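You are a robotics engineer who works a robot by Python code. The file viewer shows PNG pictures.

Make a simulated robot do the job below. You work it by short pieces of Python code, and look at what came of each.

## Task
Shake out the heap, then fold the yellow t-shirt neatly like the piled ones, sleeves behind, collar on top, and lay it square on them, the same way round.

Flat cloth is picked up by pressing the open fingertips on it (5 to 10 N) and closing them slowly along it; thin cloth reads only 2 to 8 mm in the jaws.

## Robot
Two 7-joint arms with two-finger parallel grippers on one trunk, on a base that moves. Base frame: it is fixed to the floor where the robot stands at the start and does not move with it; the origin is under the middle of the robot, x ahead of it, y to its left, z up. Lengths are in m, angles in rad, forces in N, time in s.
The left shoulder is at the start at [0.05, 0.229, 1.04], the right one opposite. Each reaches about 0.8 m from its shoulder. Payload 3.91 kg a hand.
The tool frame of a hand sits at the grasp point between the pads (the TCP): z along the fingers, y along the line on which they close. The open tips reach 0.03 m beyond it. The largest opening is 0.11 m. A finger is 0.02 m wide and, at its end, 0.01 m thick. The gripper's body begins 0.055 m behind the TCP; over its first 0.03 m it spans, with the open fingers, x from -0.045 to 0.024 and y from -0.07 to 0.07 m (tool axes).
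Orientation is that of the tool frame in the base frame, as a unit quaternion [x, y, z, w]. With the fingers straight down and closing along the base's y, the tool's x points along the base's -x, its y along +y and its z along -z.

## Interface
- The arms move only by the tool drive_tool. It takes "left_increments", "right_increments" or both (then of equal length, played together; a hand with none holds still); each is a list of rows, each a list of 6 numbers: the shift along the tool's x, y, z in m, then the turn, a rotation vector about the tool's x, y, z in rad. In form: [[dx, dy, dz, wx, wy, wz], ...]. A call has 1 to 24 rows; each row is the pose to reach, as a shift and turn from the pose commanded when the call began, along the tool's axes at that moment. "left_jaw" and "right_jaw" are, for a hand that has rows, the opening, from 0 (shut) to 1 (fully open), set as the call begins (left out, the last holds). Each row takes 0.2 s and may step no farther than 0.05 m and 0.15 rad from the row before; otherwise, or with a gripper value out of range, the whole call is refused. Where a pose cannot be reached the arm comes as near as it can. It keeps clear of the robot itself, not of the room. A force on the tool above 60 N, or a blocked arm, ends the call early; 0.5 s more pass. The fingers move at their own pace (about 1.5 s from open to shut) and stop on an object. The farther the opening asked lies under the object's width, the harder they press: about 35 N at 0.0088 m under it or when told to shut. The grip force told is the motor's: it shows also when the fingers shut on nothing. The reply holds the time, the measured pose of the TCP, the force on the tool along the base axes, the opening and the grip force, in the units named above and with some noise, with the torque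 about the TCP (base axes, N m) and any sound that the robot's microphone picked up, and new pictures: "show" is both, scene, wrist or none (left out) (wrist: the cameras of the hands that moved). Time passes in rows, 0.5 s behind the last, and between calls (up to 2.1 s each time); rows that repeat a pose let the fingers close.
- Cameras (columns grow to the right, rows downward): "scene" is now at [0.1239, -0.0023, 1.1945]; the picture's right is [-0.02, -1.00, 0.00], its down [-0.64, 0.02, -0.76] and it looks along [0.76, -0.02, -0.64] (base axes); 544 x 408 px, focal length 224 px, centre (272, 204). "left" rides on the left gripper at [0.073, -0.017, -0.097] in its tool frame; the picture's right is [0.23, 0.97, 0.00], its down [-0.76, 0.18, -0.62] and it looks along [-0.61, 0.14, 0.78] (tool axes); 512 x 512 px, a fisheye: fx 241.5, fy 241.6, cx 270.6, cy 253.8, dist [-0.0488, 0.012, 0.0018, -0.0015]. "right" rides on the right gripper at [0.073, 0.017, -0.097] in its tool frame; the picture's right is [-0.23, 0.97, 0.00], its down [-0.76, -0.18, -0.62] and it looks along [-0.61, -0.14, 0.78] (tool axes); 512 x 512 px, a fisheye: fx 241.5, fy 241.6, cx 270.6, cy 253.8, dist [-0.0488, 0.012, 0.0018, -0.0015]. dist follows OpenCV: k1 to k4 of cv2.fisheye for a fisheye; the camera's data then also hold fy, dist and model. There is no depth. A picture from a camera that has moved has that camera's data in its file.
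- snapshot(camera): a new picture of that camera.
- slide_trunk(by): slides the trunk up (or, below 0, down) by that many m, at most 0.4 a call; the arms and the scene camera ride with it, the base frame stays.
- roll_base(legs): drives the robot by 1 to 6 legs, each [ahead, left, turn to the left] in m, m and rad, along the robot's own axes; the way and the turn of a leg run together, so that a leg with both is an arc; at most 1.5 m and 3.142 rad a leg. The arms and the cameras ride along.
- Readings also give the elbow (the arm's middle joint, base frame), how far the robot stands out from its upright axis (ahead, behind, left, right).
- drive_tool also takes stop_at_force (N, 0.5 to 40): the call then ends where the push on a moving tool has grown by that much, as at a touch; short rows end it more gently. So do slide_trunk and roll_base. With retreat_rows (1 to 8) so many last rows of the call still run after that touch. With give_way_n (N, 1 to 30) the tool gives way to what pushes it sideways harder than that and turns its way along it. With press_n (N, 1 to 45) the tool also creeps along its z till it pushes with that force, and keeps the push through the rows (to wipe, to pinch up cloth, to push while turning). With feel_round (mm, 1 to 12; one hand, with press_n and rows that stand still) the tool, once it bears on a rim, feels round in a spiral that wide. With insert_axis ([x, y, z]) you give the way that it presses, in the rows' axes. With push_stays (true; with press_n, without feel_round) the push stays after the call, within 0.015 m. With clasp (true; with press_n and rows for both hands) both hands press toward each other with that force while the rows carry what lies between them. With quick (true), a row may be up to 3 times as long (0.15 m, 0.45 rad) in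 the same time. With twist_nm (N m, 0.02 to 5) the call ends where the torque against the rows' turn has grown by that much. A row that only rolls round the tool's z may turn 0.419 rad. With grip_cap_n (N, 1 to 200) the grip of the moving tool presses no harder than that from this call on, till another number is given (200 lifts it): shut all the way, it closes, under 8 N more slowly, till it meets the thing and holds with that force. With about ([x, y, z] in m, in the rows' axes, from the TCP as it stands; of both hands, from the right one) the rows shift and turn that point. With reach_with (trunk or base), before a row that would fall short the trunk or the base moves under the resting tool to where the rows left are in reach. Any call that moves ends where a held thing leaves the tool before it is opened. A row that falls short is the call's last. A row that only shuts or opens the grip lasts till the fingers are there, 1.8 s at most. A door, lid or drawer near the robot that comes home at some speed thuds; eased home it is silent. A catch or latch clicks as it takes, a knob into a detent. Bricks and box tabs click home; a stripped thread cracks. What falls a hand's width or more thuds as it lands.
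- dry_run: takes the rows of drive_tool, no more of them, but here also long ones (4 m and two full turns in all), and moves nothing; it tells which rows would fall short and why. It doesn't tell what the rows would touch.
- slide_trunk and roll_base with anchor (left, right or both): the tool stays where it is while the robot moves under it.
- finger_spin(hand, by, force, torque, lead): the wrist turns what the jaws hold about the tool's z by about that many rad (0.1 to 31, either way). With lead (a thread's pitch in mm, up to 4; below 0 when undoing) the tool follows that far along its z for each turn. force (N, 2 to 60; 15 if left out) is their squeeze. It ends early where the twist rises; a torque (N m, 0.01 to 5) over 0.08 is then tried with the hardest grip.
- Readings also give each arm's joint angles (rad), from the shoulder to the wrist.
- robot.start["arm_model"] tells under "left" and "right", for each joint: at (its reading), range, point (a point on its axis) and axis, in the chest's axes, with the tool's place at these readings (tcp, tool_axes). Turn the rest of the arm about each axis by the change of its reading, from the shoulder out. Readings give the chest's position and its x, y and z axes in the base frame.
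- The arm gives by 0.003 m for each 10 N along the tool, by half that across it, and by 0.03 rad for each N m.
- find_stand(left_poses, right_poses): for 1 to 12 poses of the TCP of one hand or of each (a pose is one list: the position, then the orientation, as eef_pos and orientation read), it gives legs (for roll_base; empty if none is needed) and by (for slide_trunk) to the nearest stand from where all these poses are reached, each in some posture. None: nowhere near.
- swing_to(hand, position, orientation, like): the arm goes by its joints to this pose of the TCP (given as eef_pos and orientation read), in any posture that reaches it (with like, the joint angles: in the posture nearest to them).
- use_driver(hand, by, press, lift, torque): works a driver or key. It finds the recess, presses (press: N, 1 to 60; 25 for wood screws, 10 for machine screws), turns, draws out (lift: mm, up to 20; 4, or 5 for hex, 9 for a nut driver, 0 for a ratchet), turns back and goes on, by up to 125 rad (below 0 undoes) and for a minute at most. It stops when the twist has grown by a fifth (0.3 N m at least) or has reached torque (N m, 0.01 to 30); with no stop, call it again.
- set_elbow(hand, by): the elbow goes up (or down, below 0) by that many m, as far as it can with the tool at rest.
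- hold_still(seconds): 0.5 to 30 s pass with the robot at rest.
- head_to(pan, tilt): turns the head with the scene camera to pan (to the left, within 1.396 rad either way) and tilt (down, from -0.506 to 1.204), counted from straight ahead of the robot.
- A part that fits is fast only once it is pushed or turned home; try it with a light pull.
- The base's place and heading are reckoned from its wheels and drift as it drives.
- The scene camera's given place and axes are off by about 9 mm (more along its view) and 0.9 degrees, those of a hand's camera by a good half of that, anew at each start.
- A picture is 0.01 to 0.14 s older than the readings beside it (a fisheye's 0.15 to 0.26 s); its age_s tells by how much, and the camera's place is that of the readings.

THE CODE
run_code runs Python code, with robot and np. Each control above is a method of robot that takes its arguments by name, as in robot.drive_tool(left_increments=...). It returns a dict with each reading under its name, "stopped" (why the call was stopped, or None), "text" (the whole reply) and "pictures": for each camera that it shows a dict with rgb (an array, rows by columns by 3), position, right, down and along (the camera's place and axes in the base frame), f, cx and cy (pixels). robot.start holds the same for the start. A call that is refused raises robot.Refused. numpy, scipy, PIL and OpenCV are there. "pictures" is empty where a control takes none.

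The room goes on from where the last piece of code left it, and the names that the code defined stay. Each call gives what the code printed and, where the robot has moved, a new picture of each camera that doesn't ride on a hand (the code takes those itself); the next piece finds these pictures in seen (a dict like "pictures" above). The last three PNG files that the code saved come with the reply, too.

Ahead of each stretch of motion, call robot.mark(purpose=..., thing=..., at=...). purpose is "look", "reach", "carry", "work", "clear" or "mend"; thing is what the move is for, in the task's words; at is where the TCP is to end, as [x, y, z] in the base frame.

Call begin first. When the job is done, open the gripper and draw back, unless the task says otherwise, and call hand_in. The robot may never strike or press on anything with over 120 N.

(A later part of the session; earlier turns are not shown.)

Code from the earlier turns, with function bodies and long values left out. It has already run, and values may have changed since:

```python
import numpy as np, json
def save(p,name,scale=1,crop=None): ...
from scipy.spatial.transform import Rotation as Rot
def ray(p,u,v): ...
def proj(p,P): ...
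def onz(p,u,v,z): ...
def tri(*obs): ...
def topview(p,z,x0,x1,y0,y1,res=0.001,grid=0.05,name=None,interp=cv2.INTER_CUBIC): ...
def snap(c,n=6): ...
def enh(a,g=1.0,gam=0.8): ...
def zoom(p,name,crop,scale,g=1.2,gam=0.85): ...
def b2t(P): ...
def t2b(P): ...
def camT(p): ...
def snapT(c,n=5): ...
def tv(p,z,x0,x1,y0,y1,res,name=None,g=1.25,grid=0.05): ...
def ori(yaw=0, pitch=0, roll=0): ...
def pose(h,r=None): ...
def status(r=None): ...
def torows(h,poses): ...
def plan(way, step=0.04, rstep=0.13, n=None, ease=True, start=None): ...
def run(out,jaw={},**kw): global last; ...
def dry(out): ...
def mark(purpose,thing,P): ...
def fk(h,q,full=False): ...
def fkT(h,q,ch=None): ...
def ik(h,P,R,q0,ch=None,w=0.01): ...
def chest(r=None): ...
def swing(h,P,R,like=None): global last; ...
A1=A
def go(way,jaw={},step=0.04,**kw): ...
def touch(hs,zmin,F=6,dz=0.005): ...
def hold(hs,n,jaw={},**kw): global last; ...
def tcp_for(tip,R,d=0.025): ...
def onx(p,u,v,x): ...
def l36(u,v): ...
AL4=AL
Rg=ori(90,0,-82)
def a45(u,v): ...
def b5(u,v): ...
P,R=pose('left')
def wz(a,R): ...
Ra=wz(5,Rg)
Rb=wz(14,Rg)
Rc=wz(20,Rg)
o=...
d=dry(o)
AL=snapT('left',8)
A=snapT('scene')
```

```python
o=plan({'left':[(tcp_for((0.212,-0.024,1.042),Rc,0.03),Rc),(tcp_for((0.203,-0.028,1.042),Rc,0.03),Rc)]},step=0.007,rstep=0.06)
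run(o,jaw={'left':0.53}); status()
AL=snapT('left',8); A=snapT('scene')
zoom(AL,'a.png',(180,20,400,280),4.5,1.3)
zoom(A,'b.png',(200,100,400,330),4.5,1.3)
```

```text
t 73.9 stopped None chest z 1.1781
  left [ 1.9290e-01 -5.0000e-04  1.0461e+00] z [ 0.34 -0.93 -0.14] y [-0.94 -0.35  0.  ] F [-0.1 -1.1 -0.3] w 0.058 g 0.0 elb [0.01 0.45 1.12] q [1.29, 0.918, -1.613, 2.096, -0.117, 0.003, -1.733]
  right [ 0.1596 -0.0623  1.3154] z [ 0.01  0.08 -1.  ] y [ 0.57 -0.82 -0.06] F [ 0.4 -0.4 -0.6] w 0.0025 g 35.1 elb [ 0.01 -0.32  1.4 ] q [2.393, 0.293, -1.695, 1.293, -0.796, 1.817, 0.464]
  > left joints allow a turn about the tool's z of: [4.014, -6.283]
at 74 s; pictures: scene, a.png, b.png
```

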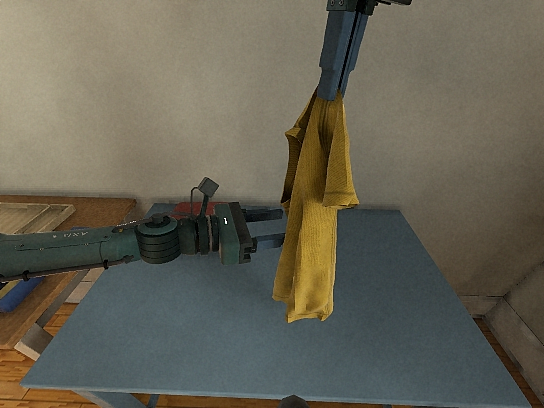

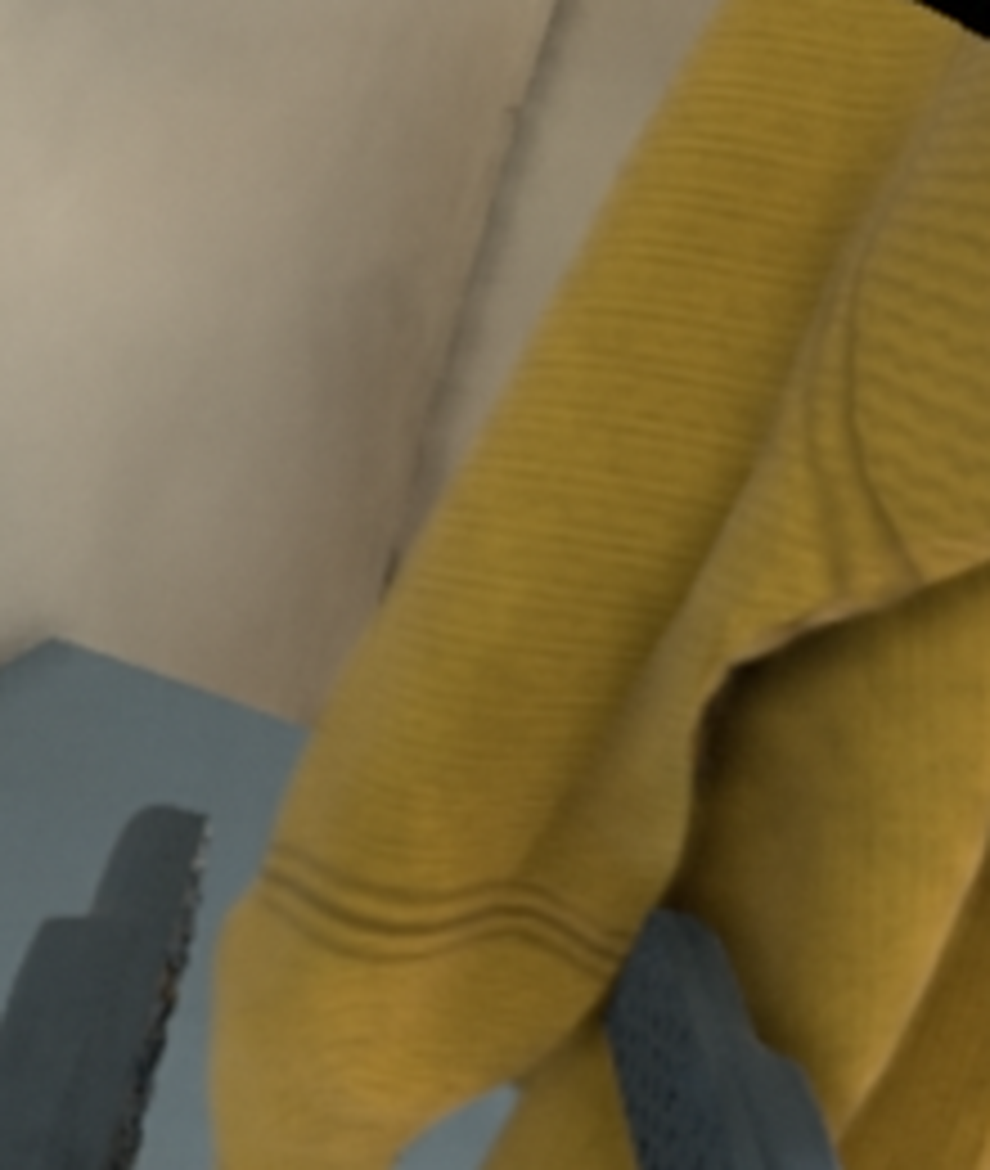

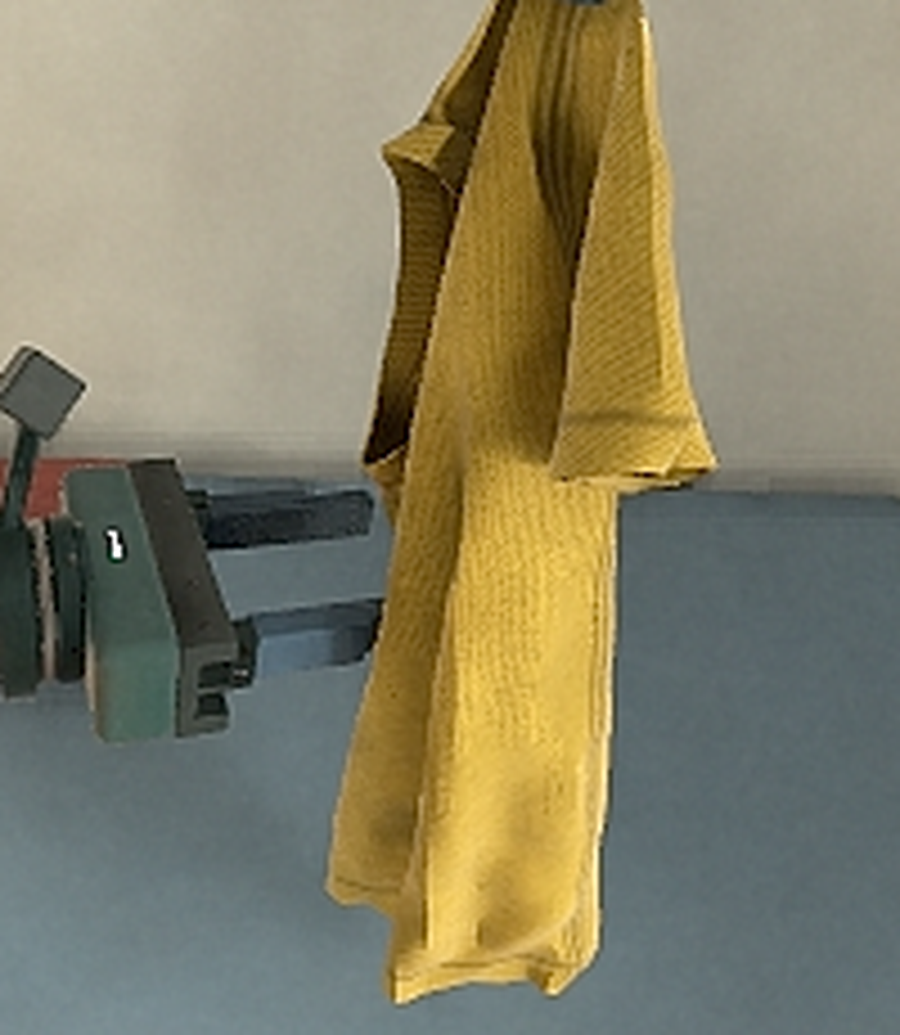

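```python
Rd=wz(33,Rg)
o=plan({'left':[(tcp_for((0.216,-0.042,1.040),Rd,0.03),Rd)]},step=0.007,rstep=0.05); d=dry(o)
if 'every row' in d['text']:
    run(o); status()
AL=snapT('left',8); A=snapT('scene')
zoom(AL,'a.png',(180,20,400,280),4.5,1.3)
zoom(A,'b.png',(200,100,400,330),4.5,1.3)
```

```text
dry(6 rows): every row is in reach
t 76.8 stopped None chest z 1.1789
  left [ 0.1999 -0.0168  1.0435] z [ 0.54 -0.83 -0.14] y [-0.84 -0.54 -0.01] F [-0.7 -0.7 -0.4] w 0.058 g 0.0 elb [0.02 0.43 1.09] q [1.169, 0.834, -1.522, 2.18, -0.106, -0.375, -1.796]
  right [ 0.1597 -0.0622  1.3153] z [ 0.01  0.08 -1.  ] y [ 0.57 -0.82 -0.06] F [ 0.5 -0.4 -0.4] w 0.0025 g 34.9 elb [ 0.01 -0.32  1.4 ] q [2.393, 0.293, -1.695, 1.297, -0.796, 1.815, 0.466]
  > left joints allow a turn about the tool's z of: [2.443, -5.236]
at 77 s; pictures: scene, a.png, b.png
```

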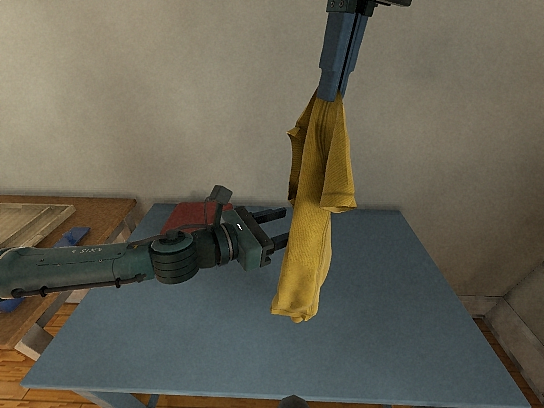

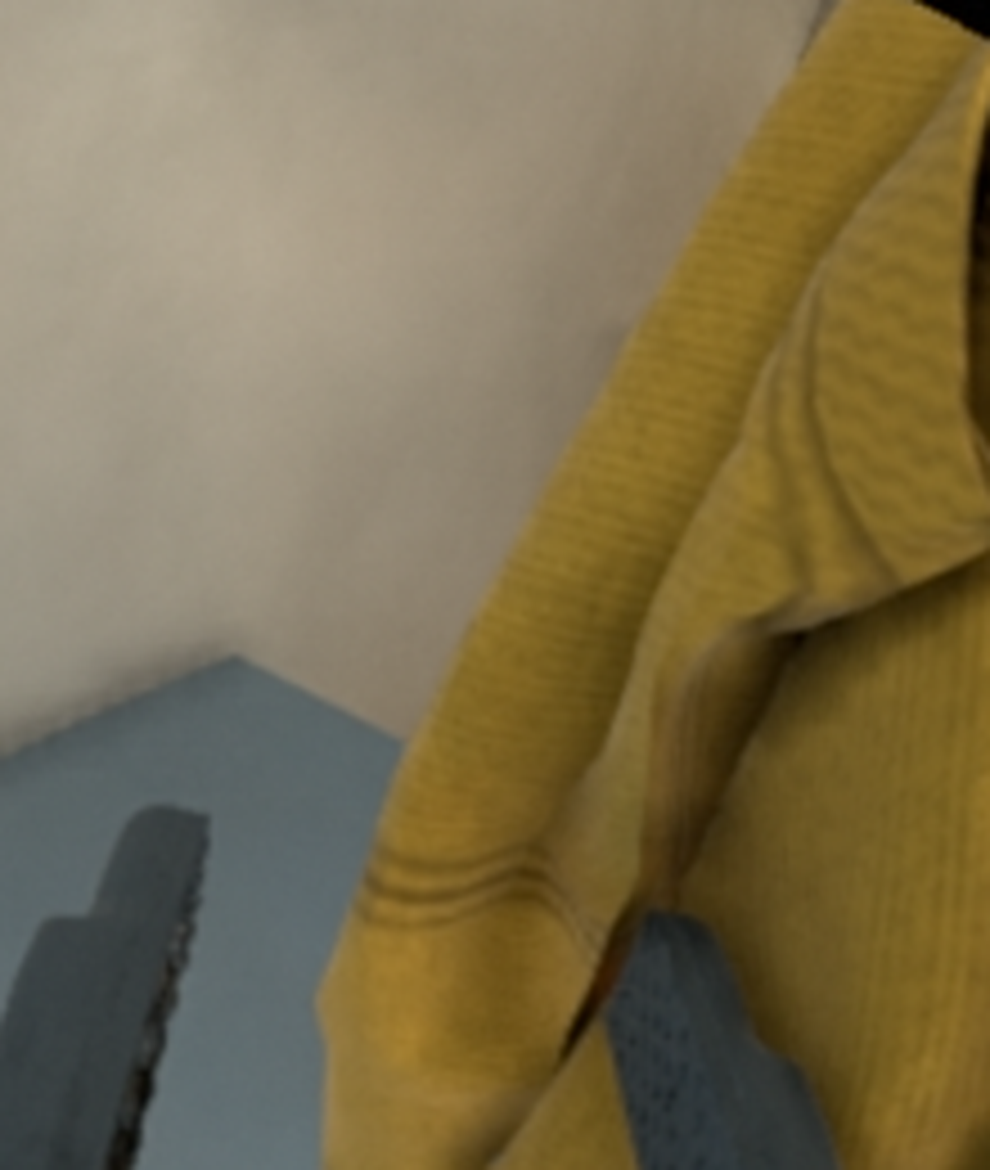

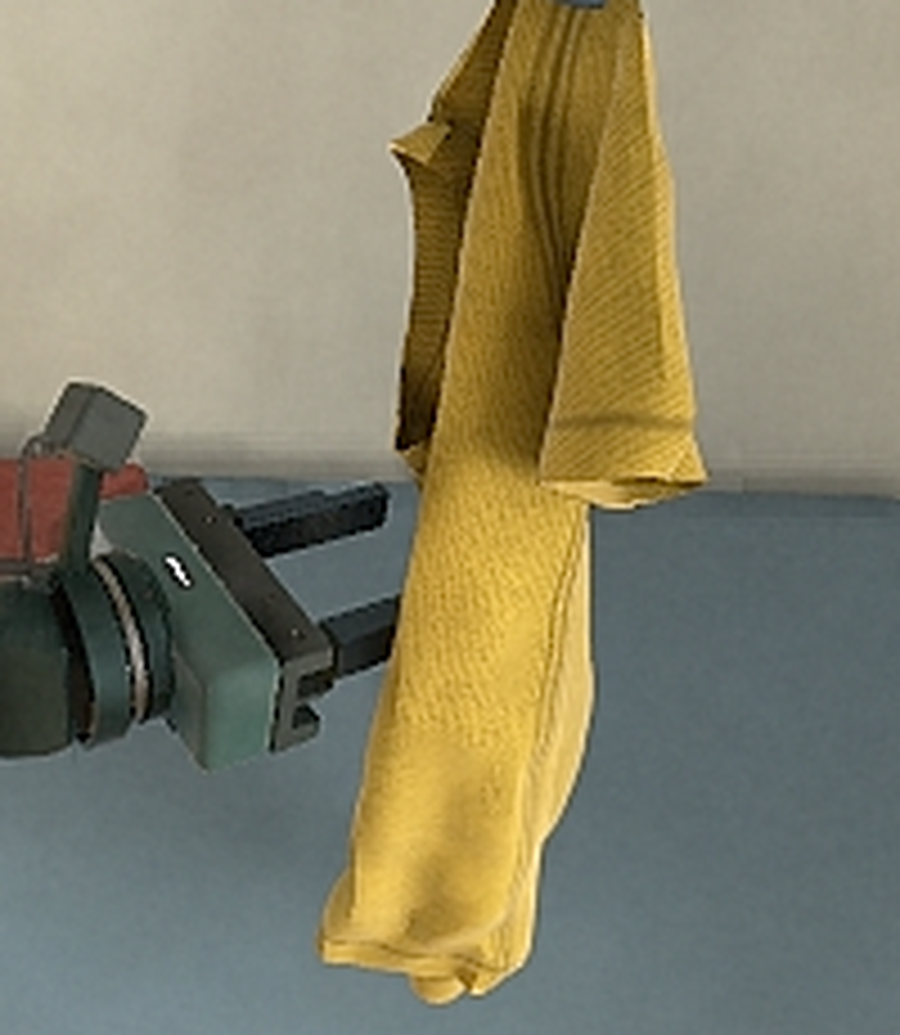

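```python
mark('work','the shoulder of the yellow t-shirt',pose('left')[0])
last=robot.drive_tool(left_increments=[[0,0.007,0.001,0,0,0],[0,0.013,0.002,0,0,0],[0,0.018,0.003,0,0,0],[0,0.02,0.003,0,0,0]],left_jaw=0.0)
status()
AL=snapT('left',8); A=snapT('scene')
zoom(AL,'a.png',(180,20,400,280),4.5,1.3)
zoom(A,'b.png',(200,100,400,330),4.5,1.3)
```

```text
t 78.1 stopped None chest z 1.1789
  left [ 0.1843 -0.0311  1.0431] z [ 0.54 -0.83 -0.14] y [-0.84 -0.55 -0.  ] F [-0.3 -1.  -0.4] w 0.0017 g 35.0 elb [0.02 0.42 1.09] q [1.154, 0.796, -1.527, 2.217, -0.124, -0.452, -1.801]
  right [ 0.1597 -0.0623  1.3153] z [ 0.01  0.08 -1.  ] y [ 0.57 -0.82 -0.06] F [ 0.3 -0.8 -0.3] w 0.0025 g 35.3 elb [ 0.01 -0.32  1.4 ] q [2.393, 0.293, -1.695, 1.297, -0.796, 1.815, 0.466]
  > left joints allow a turn about the tool's z of: [2.443, -4.712]
at 78 s; pictures: scene, a.png, b.png
```

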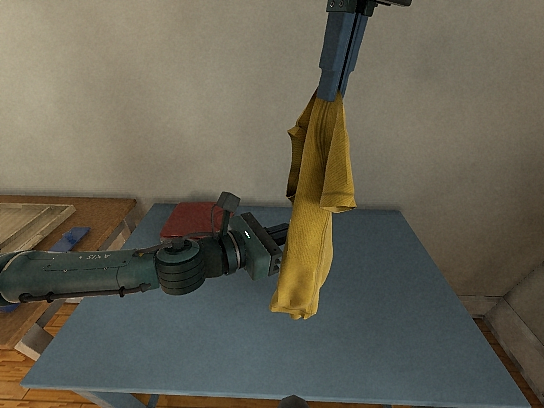

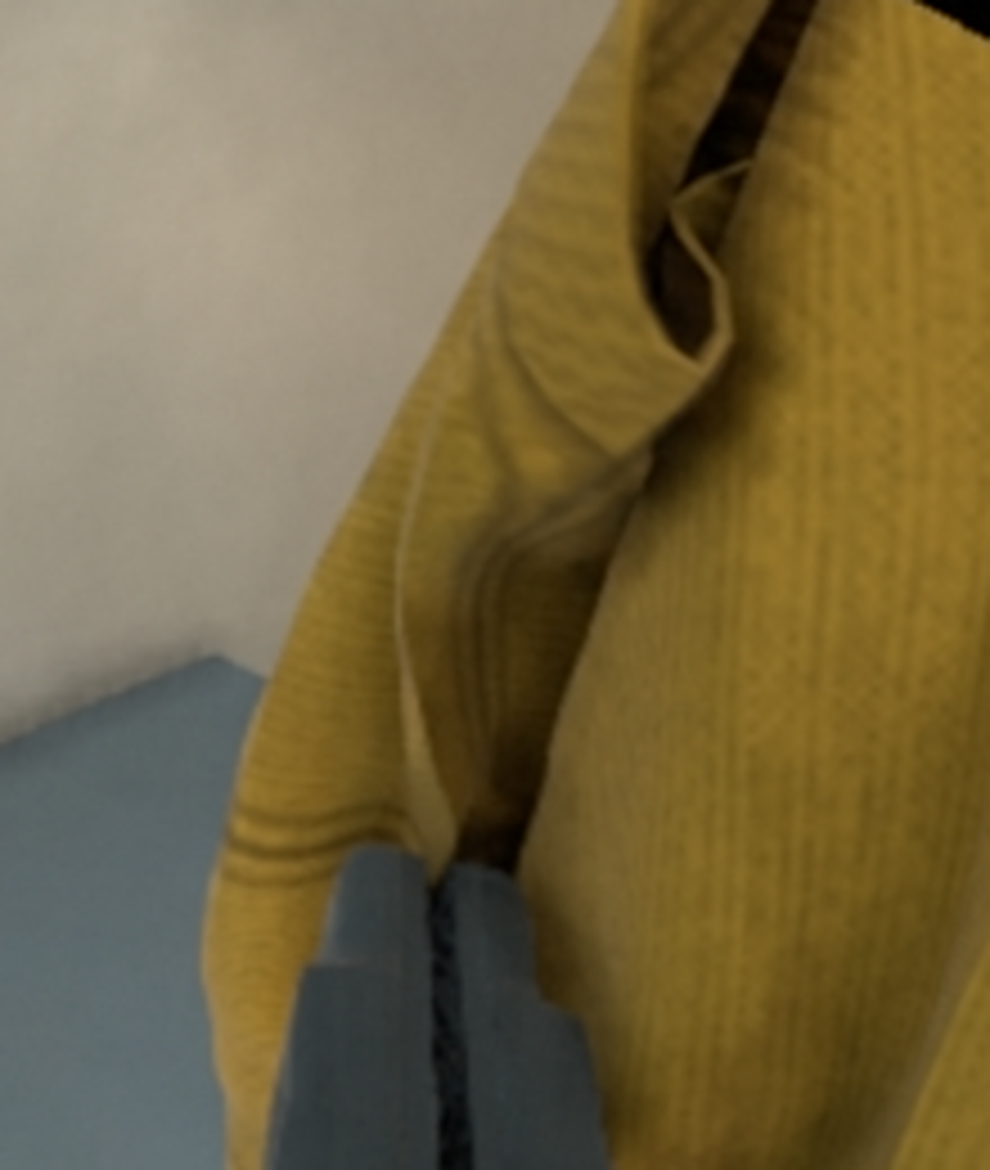

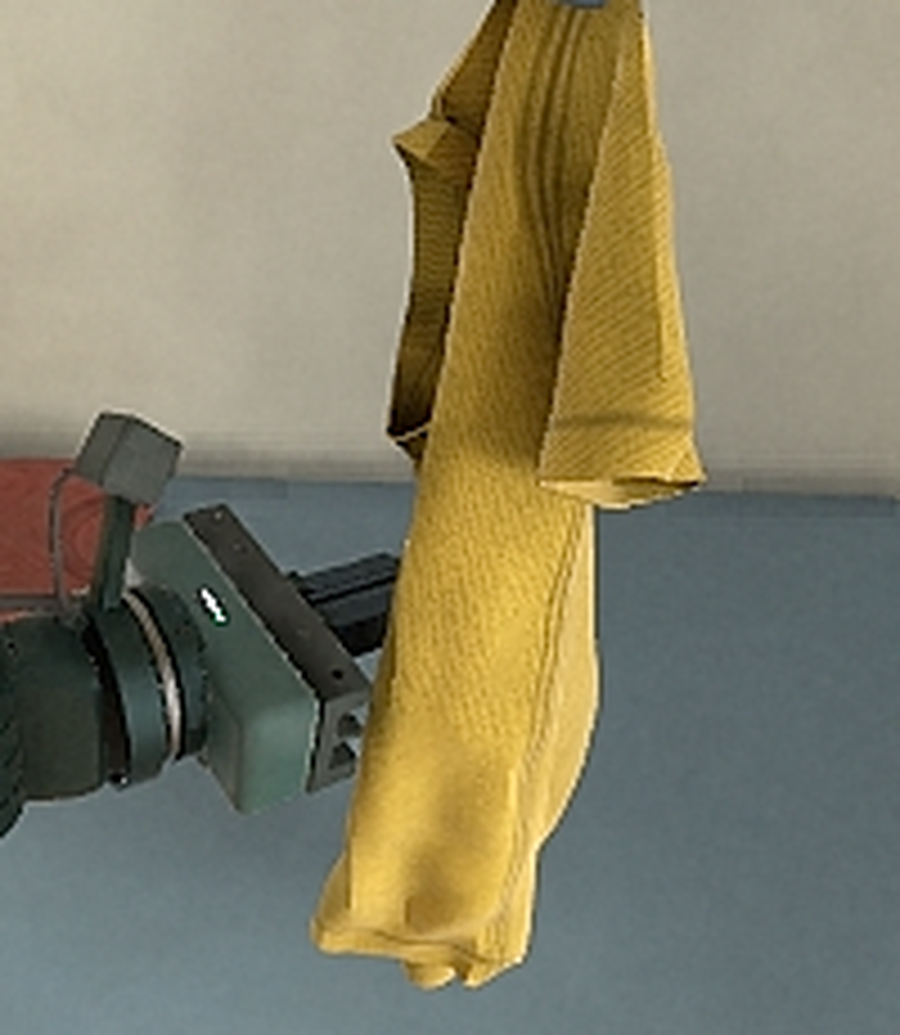

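```python
R1=ori(-120,0,8); R2=ori(-100,0,12); R3=ori(-90,0,15)
L1=wz(12,ori(90,0,-65)); L2=ori(90,0,-40); L3=ori(90,0,-15)
o=plan({'left':[(tcp_for((0.205,0.01,1.075),L1,0.028),L1),(tcp_for((0.20,0.065,1.16),L2,0.028),L2),(tcp_for((0.20,0.075,1.27),L3,0.028),L3)],
        'right':[(tcp_for((0.175,-0.10,1.285),R1,0.022),R1),(tcp_for((0.195,-0.145,1.275),R2,0.022),R2),(tcp_for((0.20,-0.17,1.27),R3,0.022),R3)]},step=0.035)
def gaps(o): print([round(float(np.linalg.norm(a+0.028*Ra[:,2]-b-0.022*Rb[:,2])),3) for (a,Ra),(b,Rb) in zip(o['left'],o['right'])])
gaps(o)
d=dry(o)
if 'every row' in d['text']:
    mark('work','shake out the yellow t-shirt',o['left'][-1][0])
    run(o); status()
AR=snapT('right',4); A=snapT('scene'); AL=snapT('left',4)
zoom(A,'a.png',(130,40,470,350),3.4,1.3)
zoom(AL,'b.png',(0,0,512,400),2,1.0)
zoom(AR,'c.png',(0,0,512,400),2,1.0)
```

```text
[0.255, 0.249, 0.243, 0.239, 0.238, 0.239, 0.24, 0.238, 0.237, 0.241, 0.245]
dry(11 rows): every row is in reach
t 81.5 stopped None chest z 1.178
  left [0.2003 0.0829 1.2973] z [ 0.01 -0.26 -0.96] y [-1.   -0.   -0.01] F [ 0.1 -0.5 -0.8] w 0.0017 g 34.7 elb [-0.03  0.32  1.42] q [2.58, 0.407, -2.161, 1.346, -0.497, 1.545, -0.819]
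  right [ 0.2001 -0.176   1.2909] z [-0.    0.26 -0.96] y [ 1.    0.01 -0.  ] F [ 0.2 -0.2 -0.1] w 0.0025 g 34.5 elb [ 0.01 -0.41  1.33] q [2.182, 0.63, -1.527, 1.374, -0.942, 1.841, -0.656]
  > left joints allow a turn about the tool's z of: [2.443, -4.014]
  > right joints allow a turn about the tool's z of: [4.014, -2.443]
at 82 s; pictures: scene, a.png, b.png, c.png
```

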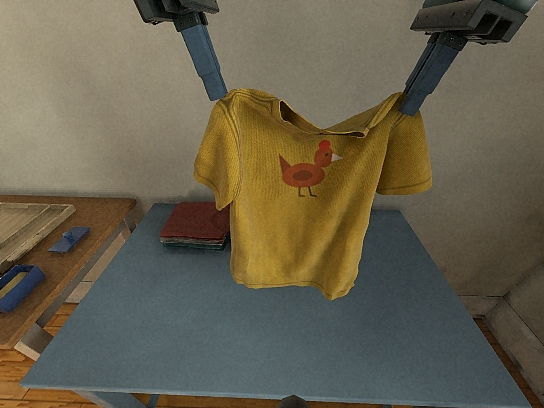

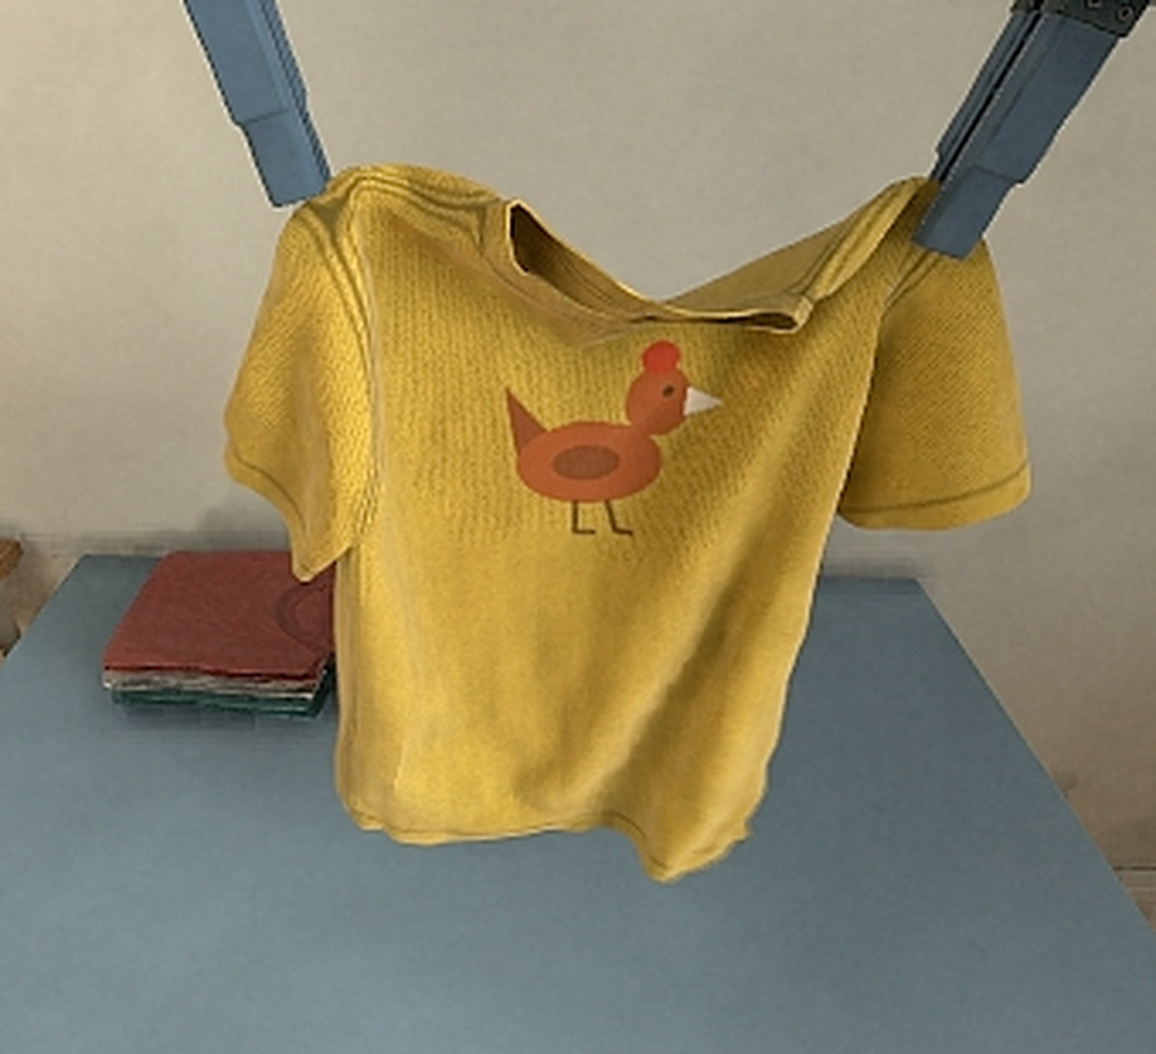

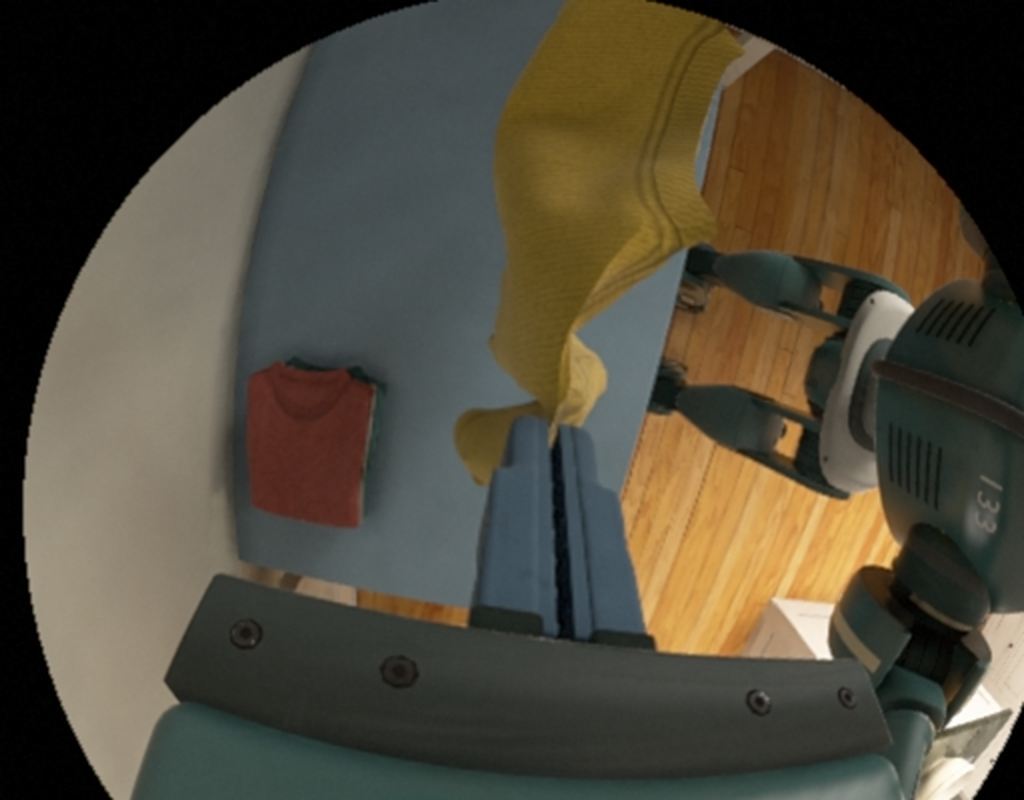

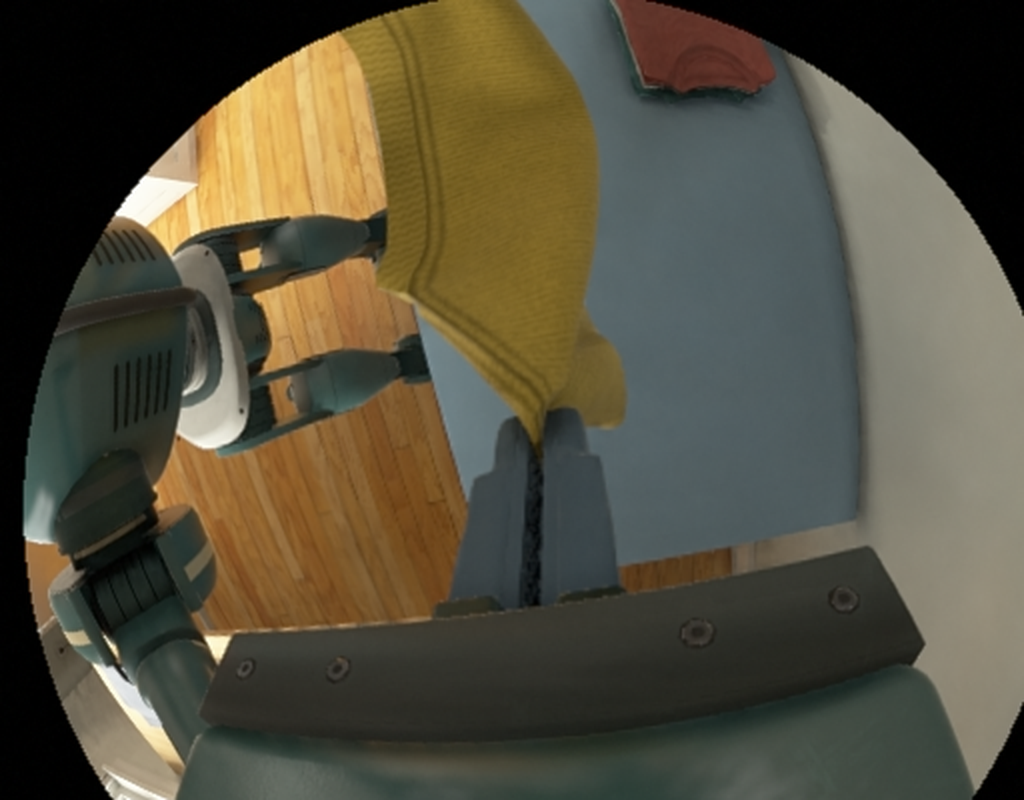

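```python
PL,RL=pose('left'); PR,RR=pose('right')
sp=np.array([0,0.006,0])
offs=[(0.0,0.0),(0.045,0.03),(-0.04,-0.035),(0.045,0.03),(-0.04,-0.035),(0.025,0.015),(0,0),(0,0)]
o={'left':[(PL+sp+np.array([a,0,b]),RL) for a,b in offs],'right':[(PR-sp+np.array([a,0,b]),RR) for a,b in offs]}
d=dry(o)
if 'every row' in d['text']:
    mark('work','shake out the yellow t-shirt',PL+sp)
    run(o,quick=True); status()
A=snapT('scene')
zoom(A,'a.png',(130,40,470,350),3.4,1.3)
```

```text
dry(8 rows): every row is in reach
t 86.7 stopped None chest z 1.1779
  left [0.2008 0.0896 1.2966] z [ 0.   -0.27 -0.96] y [-1. -0. -0.] F [ 0.5 -0.2 -0.8] w 0.0017 g 34.6 elb [-0.02  0.33  1.41] q [2.548, 0.443, -2.105, 1.353, -0.546, 1.567, -0.796]
  right [ 0.2005 -0.1814  1.2908] z [-0.01  0.26 -0.96] y [ 1.    0.   -0.01] F [0.3 0.1 0.3] w 0.0025 g 35.0 elb [ 0.01 -0.41  1.33] q [2.178, 0.642, -1.52, 1.374, -0.948, 1.852, -0.661]
  > left joints allow a turn about the tool's z of: [2.443, -4.014]
  > right joints allow a turn about the tool's z of: [4.014, -2.443]
at 87 s; pictures: scene, a.png
```

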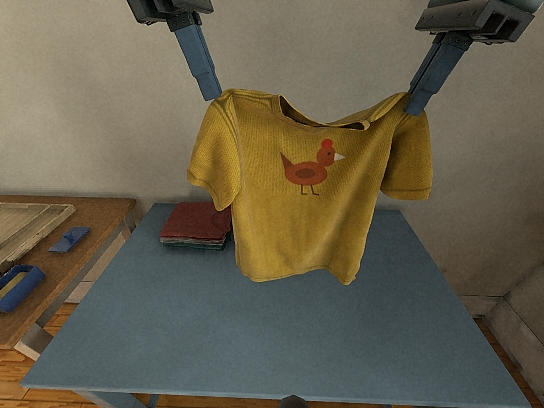

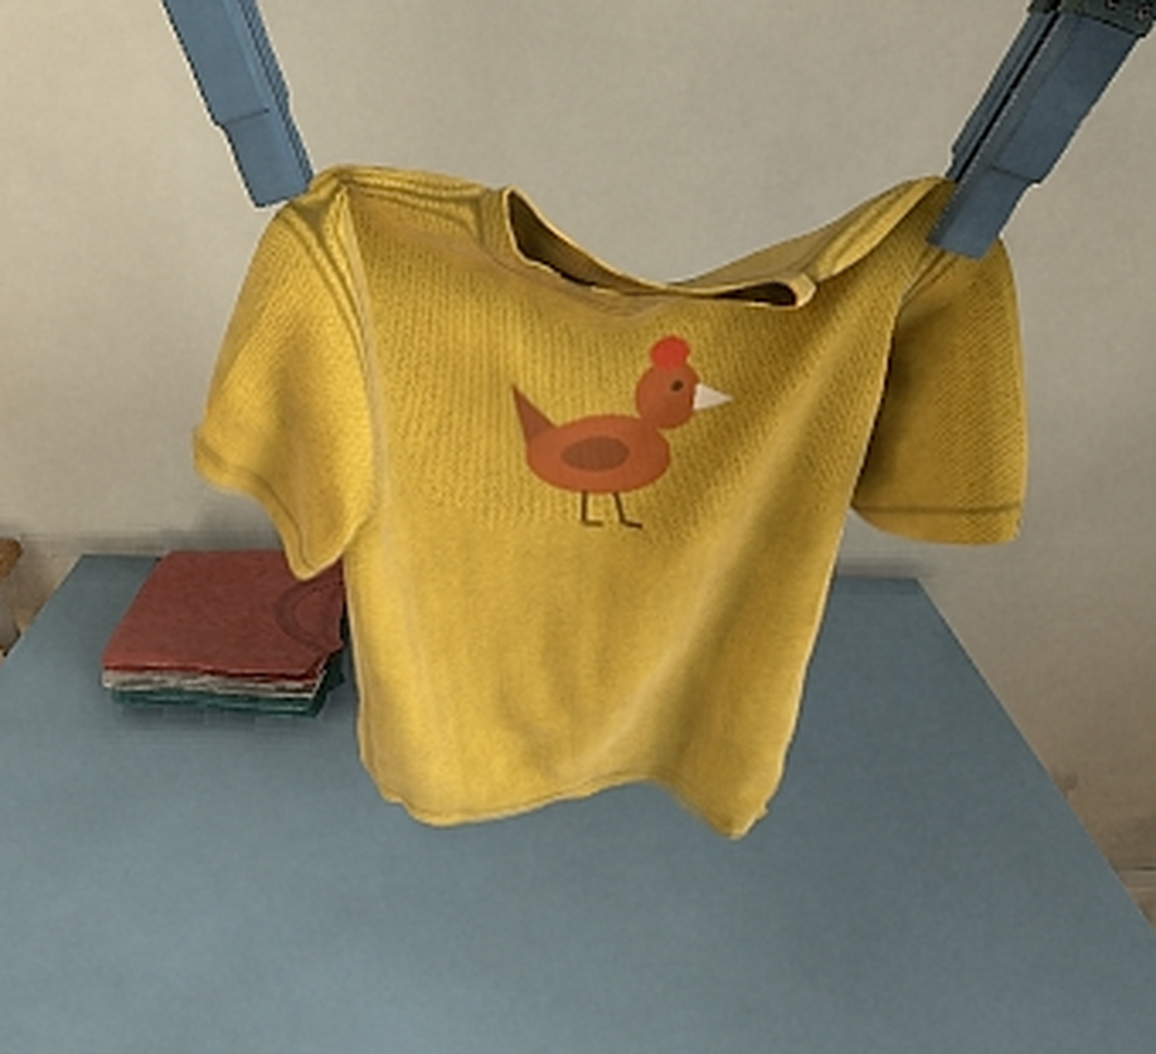

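```python
def mkch(x,y,h,z): return (np.array([x,y,z]),Rot.from_euler('z',h,degrees=True).as_matrix())
def simpath(h,poses,q,ch):
    out=[]
    for P,R in poses:
        q,e=ik(h,P,R,q,ch,w=0.02); out.append((q,e,fkT(h,q,ch)[2]))
    return out
def segdist(a,b,c,d):
    s=np.linspace(0,1,12)[:,None]; A_=a+(b-a)*s;B_=c+(d-c)*s
    return np.linalg.norm(A_[:,None]-B_[None],axis=2).min()
def armgap(pl,Pl,pr,Pr):
    L=[(pl[1],pl[3]),(pl[3],pl[5]),(pl[5],Pl)];R_=[(pr[1],pr[3]),(pr[3],pr[5]),(pr[5],Pr)]
    return min(segdist(*a,*b) for a in L for b in R_)
Xc=0.26;hw=0.135
def laypose(y,z,rl,rr,pl=15,pr=-5):
    RL=ori(0,pl,rl); RR=ori(180,pr,rr)
    return (tcp_for((Xc+hw,y,z),RL,0.028),RL),(tcp_for((Xc-hw,y,z),RR,0.022),RR)
for ch in [mkch(-0.19,-0.19,0,1.18),mkch(-0.19,-0.19,-15,1.18),mkch(-0.19,-0.16,-15,1.18)]:
    print(ch[0])
    K=[laypose(-0.42,1.21,-45,0),laypose(-0.33,1.11,-40,0),laypose(-0.2,0.98,-35,0),laypose(-0.08,0.86,-25,0),laypose(0.0,0.79,-20,0)]
    sl=simpath('left',[k[0] for k in K],np.array([2.2,0.2,-1.8,1.0,-1,1.3,-2.0]),ch); sr=simpath('right',[k[1] for k in K],np.array([2.0,1.0,-1.5,1.6,-1,1.8,0.5]),ch)
    for k,a,b in zip(K,sl,sr): print(a[0].round(2),round(a[1],3),b[0].round(2),round(b[1],3),round(armgap(a[2],k[0][0],b[2],k[1][0]),3))
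```

```text
[-0.19 -0.19  1.18]
[ 1.92 -0.35 -1.59  0.36 -0.86  1.14 -2.56] 0.003 [ 2.26  0.96 -1.55  1.96 -0.87  1.97  1.15] 0.0 0.254
[ 1.85  0.07 -1.75  1.03 -0.97  0.89 -2.4 ] 0.001 [ 2.09  0.77 -1.63  2.14 -1.01  1.64  1.38] 0.0 0.249
[ 1.72  0.4  -1.9   1.34 -1.08  0.73 -2.48] 0.0 [ 1.83  0.31 -1.78  2.02 -1.31  1.34  1.65] 0.0 0.237
[ 1.59  0.55 -2.04  1.35 -1.2   0.66 -2.59] 0.0 [ 1.58 -0.13 -1.92  1.59 -1.48  1.21  1.69] 0.0 0.2
[ 1.47  0.62 -2.07  1.24 -1.21  0.62 -2.75] 0.0 [ 1.28 -0.38 -1.89  1.13 -1.64  1.27  1.56] 0.001 0.175
[-0.19 -0.19  1.18]
[ 1.98  0.2  -1.69  1.02 -1.    0.95 -2.21] 0.0 [ 2.19  0.64 -1.56  1.76 -0.92  1.89  0.96] 0.0 0.255
[ 1.93  0.49 -1.83  1.41 -1.12  0.81 -2.15] 0.0 [ 2.05  0.45 -1.63  1.91 -1.03  1.6   1.19] 0.0 0.249
[ 1.8   0.82 -1.98  1.66 -1.27  0.68 -2.27] 0.0 [ 1.85  0.02 -1.77  1.8  -1.25  1.33  1.44] 0.0 0.242
[ 1.67  0.98 -2.13  1.64 -1.4   0.6  -2.39] 0.0 [ 1.48 -0.38 -1.86  1.36 -1.51  1.31  1.48] 0.001 0.211
[ 1.54  1.04 -2.16  1.52 -1.39  0.53 -2.58] 0.0 [ 0.89 -0.38 -1.57  1.24 -2.17  1.46  1.35] 0.233 0.243
[-0.19 -0.16  1.18]
[ 1.97  0.09 -1.69  0.89 -0.99  0.96 -2.23] 0.0 [ 2.18  0.71 -1.56  1.75 -0.95  1.93  0.9 ] 0.0 0.255
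[ 1.92  0.4  -1.83  1.34 -1.11  0.8  -2.14] 0.001 [ 2.04  0.54 -1.62  1.94 -1.05  1.64  1.14] 0.0 0.249
[ 1.81  0.73 -2.    1.62 -1.27  0.65 -2.21] 0.0 [ 1.82  0.12 -1.76  1.87 -1.28  1.36  1.42] 0.0 0.242
[ 1.69  0.89 -2.16  1.63 -1.43  0.57 -2.3 ] 0.0 [ 1.58 -0.31 -1.93  1.47 -1.44  1.22  1.48] 0.0 0.214
[ 1.57  0.97 -2.21  1.54 -1.43  0.5  -2.45] 0.0 [ 0.92 -0.38 -1.58  1.22 -2.14  1.52  1.34] 0.128 0.224
at 87 s; pictures: none, as the robot has not moved
```

```python
Xc=0.25
for ch in [mkch(-0.19,-0.17,0,1.18),mkch(-0.20,-0.18,-6,1.18),mkch(-0.19,-0.2,0,1.18)]:
    print(ch[0])
    K=[laypose(-0.42,1.20,-50,0,20),laypose(-0.33,1.11,-40,10),laypose(-0.2,0.98,-30,20),laypose(-0.08,0.86,-20,30,10),laypose(0.02,0.79,-10,35,10)]
    sl=simpath('left',[k[0] for k in K],np.array([2.2,0.2,-1.8,1.0,-1,1.3,-2.0]),ch); sr=simpath('right',[k[1] for k in K],np.array([2.0,1.0,-1.5,1.6,-1,1.8,0.5]),ch)
    for k,a,b in zip(K,sl,sr): print(a[0].round(2),round(a[1],3),b[0].round(2),round(b[1],3),round(armgap(a[2],k[0][0],b[2],k[1][0]),3))
# pile top, from the left camera's last top views and the scene camera
AL=snapT('left',6); AR=snapT('right',6)
tv(AL,0.835,0.3,0.6,0.1,0.42,0.0004,'a.png',1.4); tv(AR,0.835,0.3,0.6,0.1,0.42,0.0004,'b.png',1.4); tv(A1,0.835,0.3,0.6,0.1,0.42,0.0004,'c.png',1.5);
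```

```text
[-0.19 -0.17  1.18]
[ 1.88 -0.23 -1.58  0.67 -0.94  0.91 -2.49] 0.001 [ 2.26  1.04 -1.55  2.02 -0.88  1.99  1.13] 0.0 0.253
[ 1.85  0.03 -1.74  1.03 -1.    0.88 -2.35] 0.001 [ 2.07  0.97 -1.61  2.22 -0.98  1.56  1.28] 0.0 0.256
[ 1.78  0.32 -1.95  1.36 -1.16  0.74 -2.32] 0.0 [ 1.73  0.65 -1.74  2.25 -1.43  1.09  1.57] 0.001 0.253
[ 1.63  0.45 -2.08  1.31 -1.21  0.76 -2.47] 0.0 [ 1.37  0.32 -1.84  1.97 -1.87  0.82  1.73] 0.001 0.26
[ 1.56  0.51 -2.2   1.24 -1.3   0.73 -2.52] 0.0 [ 1.17  0.03 -1.87  1.59 -1.98  0.67  1.7 ] 0.0 0.257
[-0.2  -0.18  1.18]
[ 1.89 -0.02 -1.62  0.87 -0.99  0.86 -2.39] 0.0 [ 2.21  0.87 -1.56  1.91 -0.92  1.93  1.06] 0.0 0.253
[ 1.86  0.21 -1.76  1.17 -1.05  0.86 -2.28] 0.0 [ 2.02  0.79 -1.6   2.09 -1.    1.53  1.23] 0.0 0.256
[ 1.79  0.49 -1.96  1.46 -1.22  0.74 -2.28] 0.0 [ 1.72  0.48 -1.73  2.1  -1.38  1.09  1.48] 0.0 0.253
[ 1.64  0.62 -2.08  1.4  -1.26  0.75 -2.44] 0.0 [ 1.4   0.16 -1.85  1.83 -1.75  0.8   1.6 ] 0.0 0.26
[ 1.57  0.69 -2.19  1.32 -1.35  0.73 -2.5 ] 0.0 [ 1.19 -0.12 -1.9   1.43 -1.81  0.66  1.53] 0.0 0.257
[-0.19 -0.2   1.18]
[ 1.88 -0.11 -1.58  0.83 -0.96  0.88 -2.45] 0.001 [ 2.26  0.96 -1.55  2.02 -0.85  1.93  1.2 ] 0.0 0.253
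[ 1.85  0.13 -1.73  1.13 -1.02  0.88 -2.35] 0.0 [ 2.07  0.87 -1.6   2.2  -0.98  1.51  1.36] 0.0 0.256
[ 1.76  0.4  -1.93  1.41 -1.18  0.77 -2.36] 0.0 [ 1.74  0.53 -1.74  2.19 -1.44  1.06  1.63] 0.001 0.253
[ 1.62  0.53 -2.05  1.33 -1.22  0.79 -2.52] 0.0 [ 1.4   0.21 -1.86  1.89 -1.86  0.8   1.77] 0.0 0.26
[ 1.54  0.59 -2.15  1.24 -1.31  0.76 -2.6 ] 0.0 [ 1.19 -0.08 -1.9   1.48 -1.93  0.65  1.7 ] 0.0 0.257
at 89 s; pictures: a.png, b.png, c.png
```

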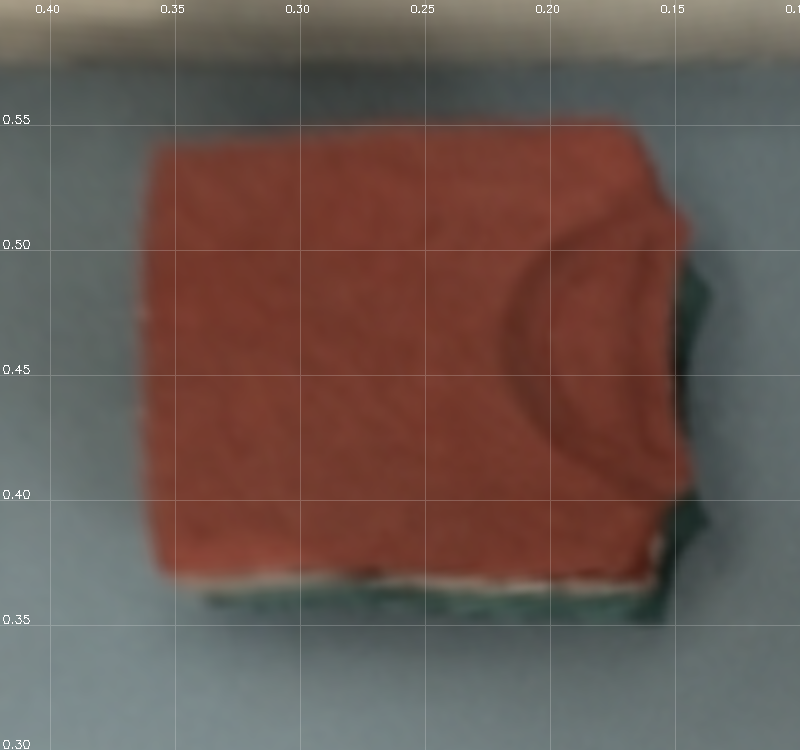

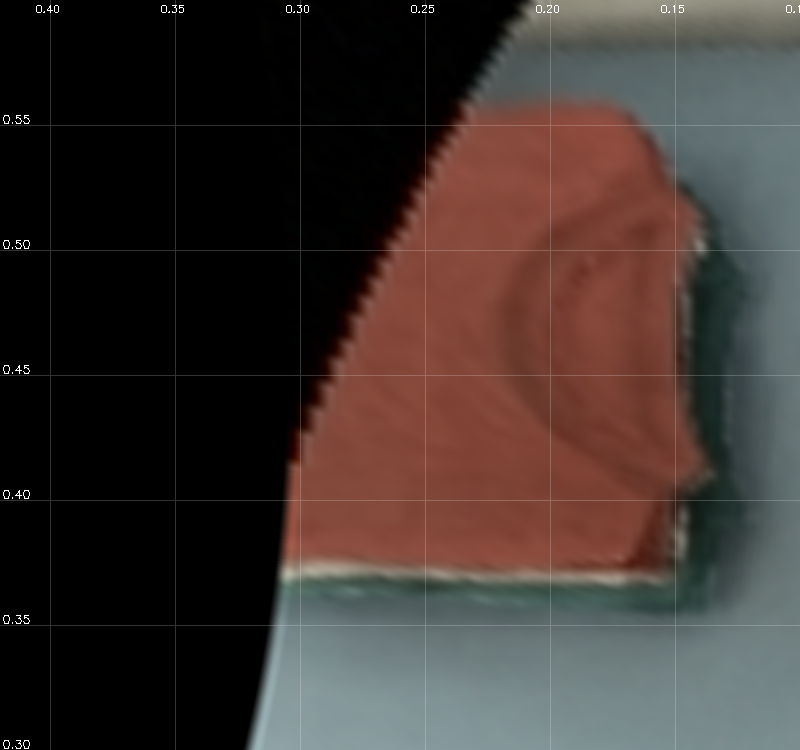

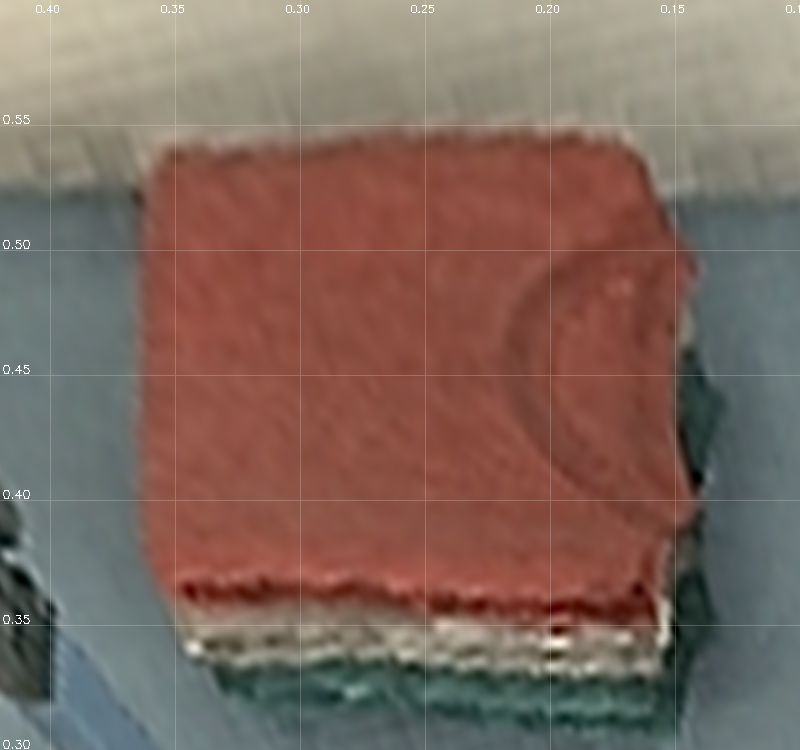

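```python
mark('carry','the yellow t-shirt',(0.385,-0.42,1.24))
last=robot.roll_base(legs=[[0.055,-0.175,0.0]]); status()
print(chest()[0], np.degrees(np.arctan2(chest()[1][1,0],chest()[1][0,0])))
def gp(h):
    P,R=pose(h); return P+(0.028 if h=='left' else 0.022)*R[:,2]
print(gp('left'),gp('right'))
Xc=0.25;hw=0.136
def pairpose(c,ang,z,RL,RR,hw=0.136):
    a=np.array([-np.sin(np.radians(ang)),np.cos(np.radians(ang)),0]); c=np.array([c[0],c[1],z])
    return (tcp_for(c+hw*a,RL,0.028),RL),(tcp_for(c-hw*a,RR,0.022),RR)
K=[pairpose((0.25,-0.27),-22,1.26,ori(68,4,-20),ori(-112,0,6),0.133),
   pairpose((0.25,-0.33),-45,1.245,ori(45,6,-30),ori(-135,0,3)),
   pairpose((0.25,-0.385),-68,1.23,ori(22,6,-42),ori(-158,0,0)),
   pairpose((Xc,-0.425),-90,1.215,ori(0,5,-50),ori(180,0,0))]
o=plan({'left':[k[0] for k in K],'right':[k[1] for k in K]},step=0.03,rstep=0.1); gaps(o); d=dry(o)
K2=[pairpose((Xc,-0.35),-90,1.14,ori(0,5,-42),ori(180,0,8)),
    pairpose((Xc,-0.21),-90,1.00,ori(0,5,-30),ori(180,0,18)),
    pairpose((Xc,-0.07),-90,0.87,ori(0,5,-20),ori(180,0,28)),
    pairpose((Xc,0.02),-90,0.805,ori(0,5,-12),ori(180,0,32))]
oo=plan({'left':[k[0] for k in K+K2],'right':[k[1] for k in K+K2]},step=0.03,rstep=0.1); d2=dry(oo)
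```

```text
t 91.6 stopped None chest z 1.1778
  left [ 0.2535 -0.0851  1.2968] z [-0.   -0.27 -0.96] y [-1.  0. -0.] F [ 0.1 -0.7 -0.3] w 0.0017 g 35.2 elb [0.03 0.16 1.41] q [2.548, 0.443, -2.105, 1.353, -0.546, 1.567, -0.796]
  right [ 0.2518 -0.3565  1.2909] z [-0.    0.26 -0.96] y [ 1. -0. -0.] F [ 0.7 -0.1 -0.5] w 0.0025 g 34.8 elb [ 0.06 -0.59  1.33] q [2.178, 0.642, -1.52, 1.374, -0.949, 1.852, -0.661]
[-0.19275108 -0.18502592  1.1778    ] -1.0369332102682718
[ 0.25342733 -0.09249564  1.26980497] [ 0.25168932 -0.35065182  1.26968013]
[0.259, 0.261, 0.263, 0.265, 0.267, 0.268, 0.27, 0.272, 0.272, 0.272, 0.272, 0.273, 0.273, 0.271, 0.271, 0.271, 0.272, 0.272]
dry(18 rows): left hand would fall short: row 17, 18 (row 17: the arm is stretched; short by 0.008 m and 0.035 rad; the last pose is in reach with the trunk moved by 0.05 m; with reach_with the robot looks for a place from which the rows are in reach)
dry(40 rows): left hand would fall short: row 11 (row 11: joint 2 at its end (1 is at the shoulder); short by 0.021 m and 0.087 rad; another posture of the arm reaches the last pose; with reach_with the robot looks for a place from which the rows are in reach)
at 92 s; pictures: scene
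```

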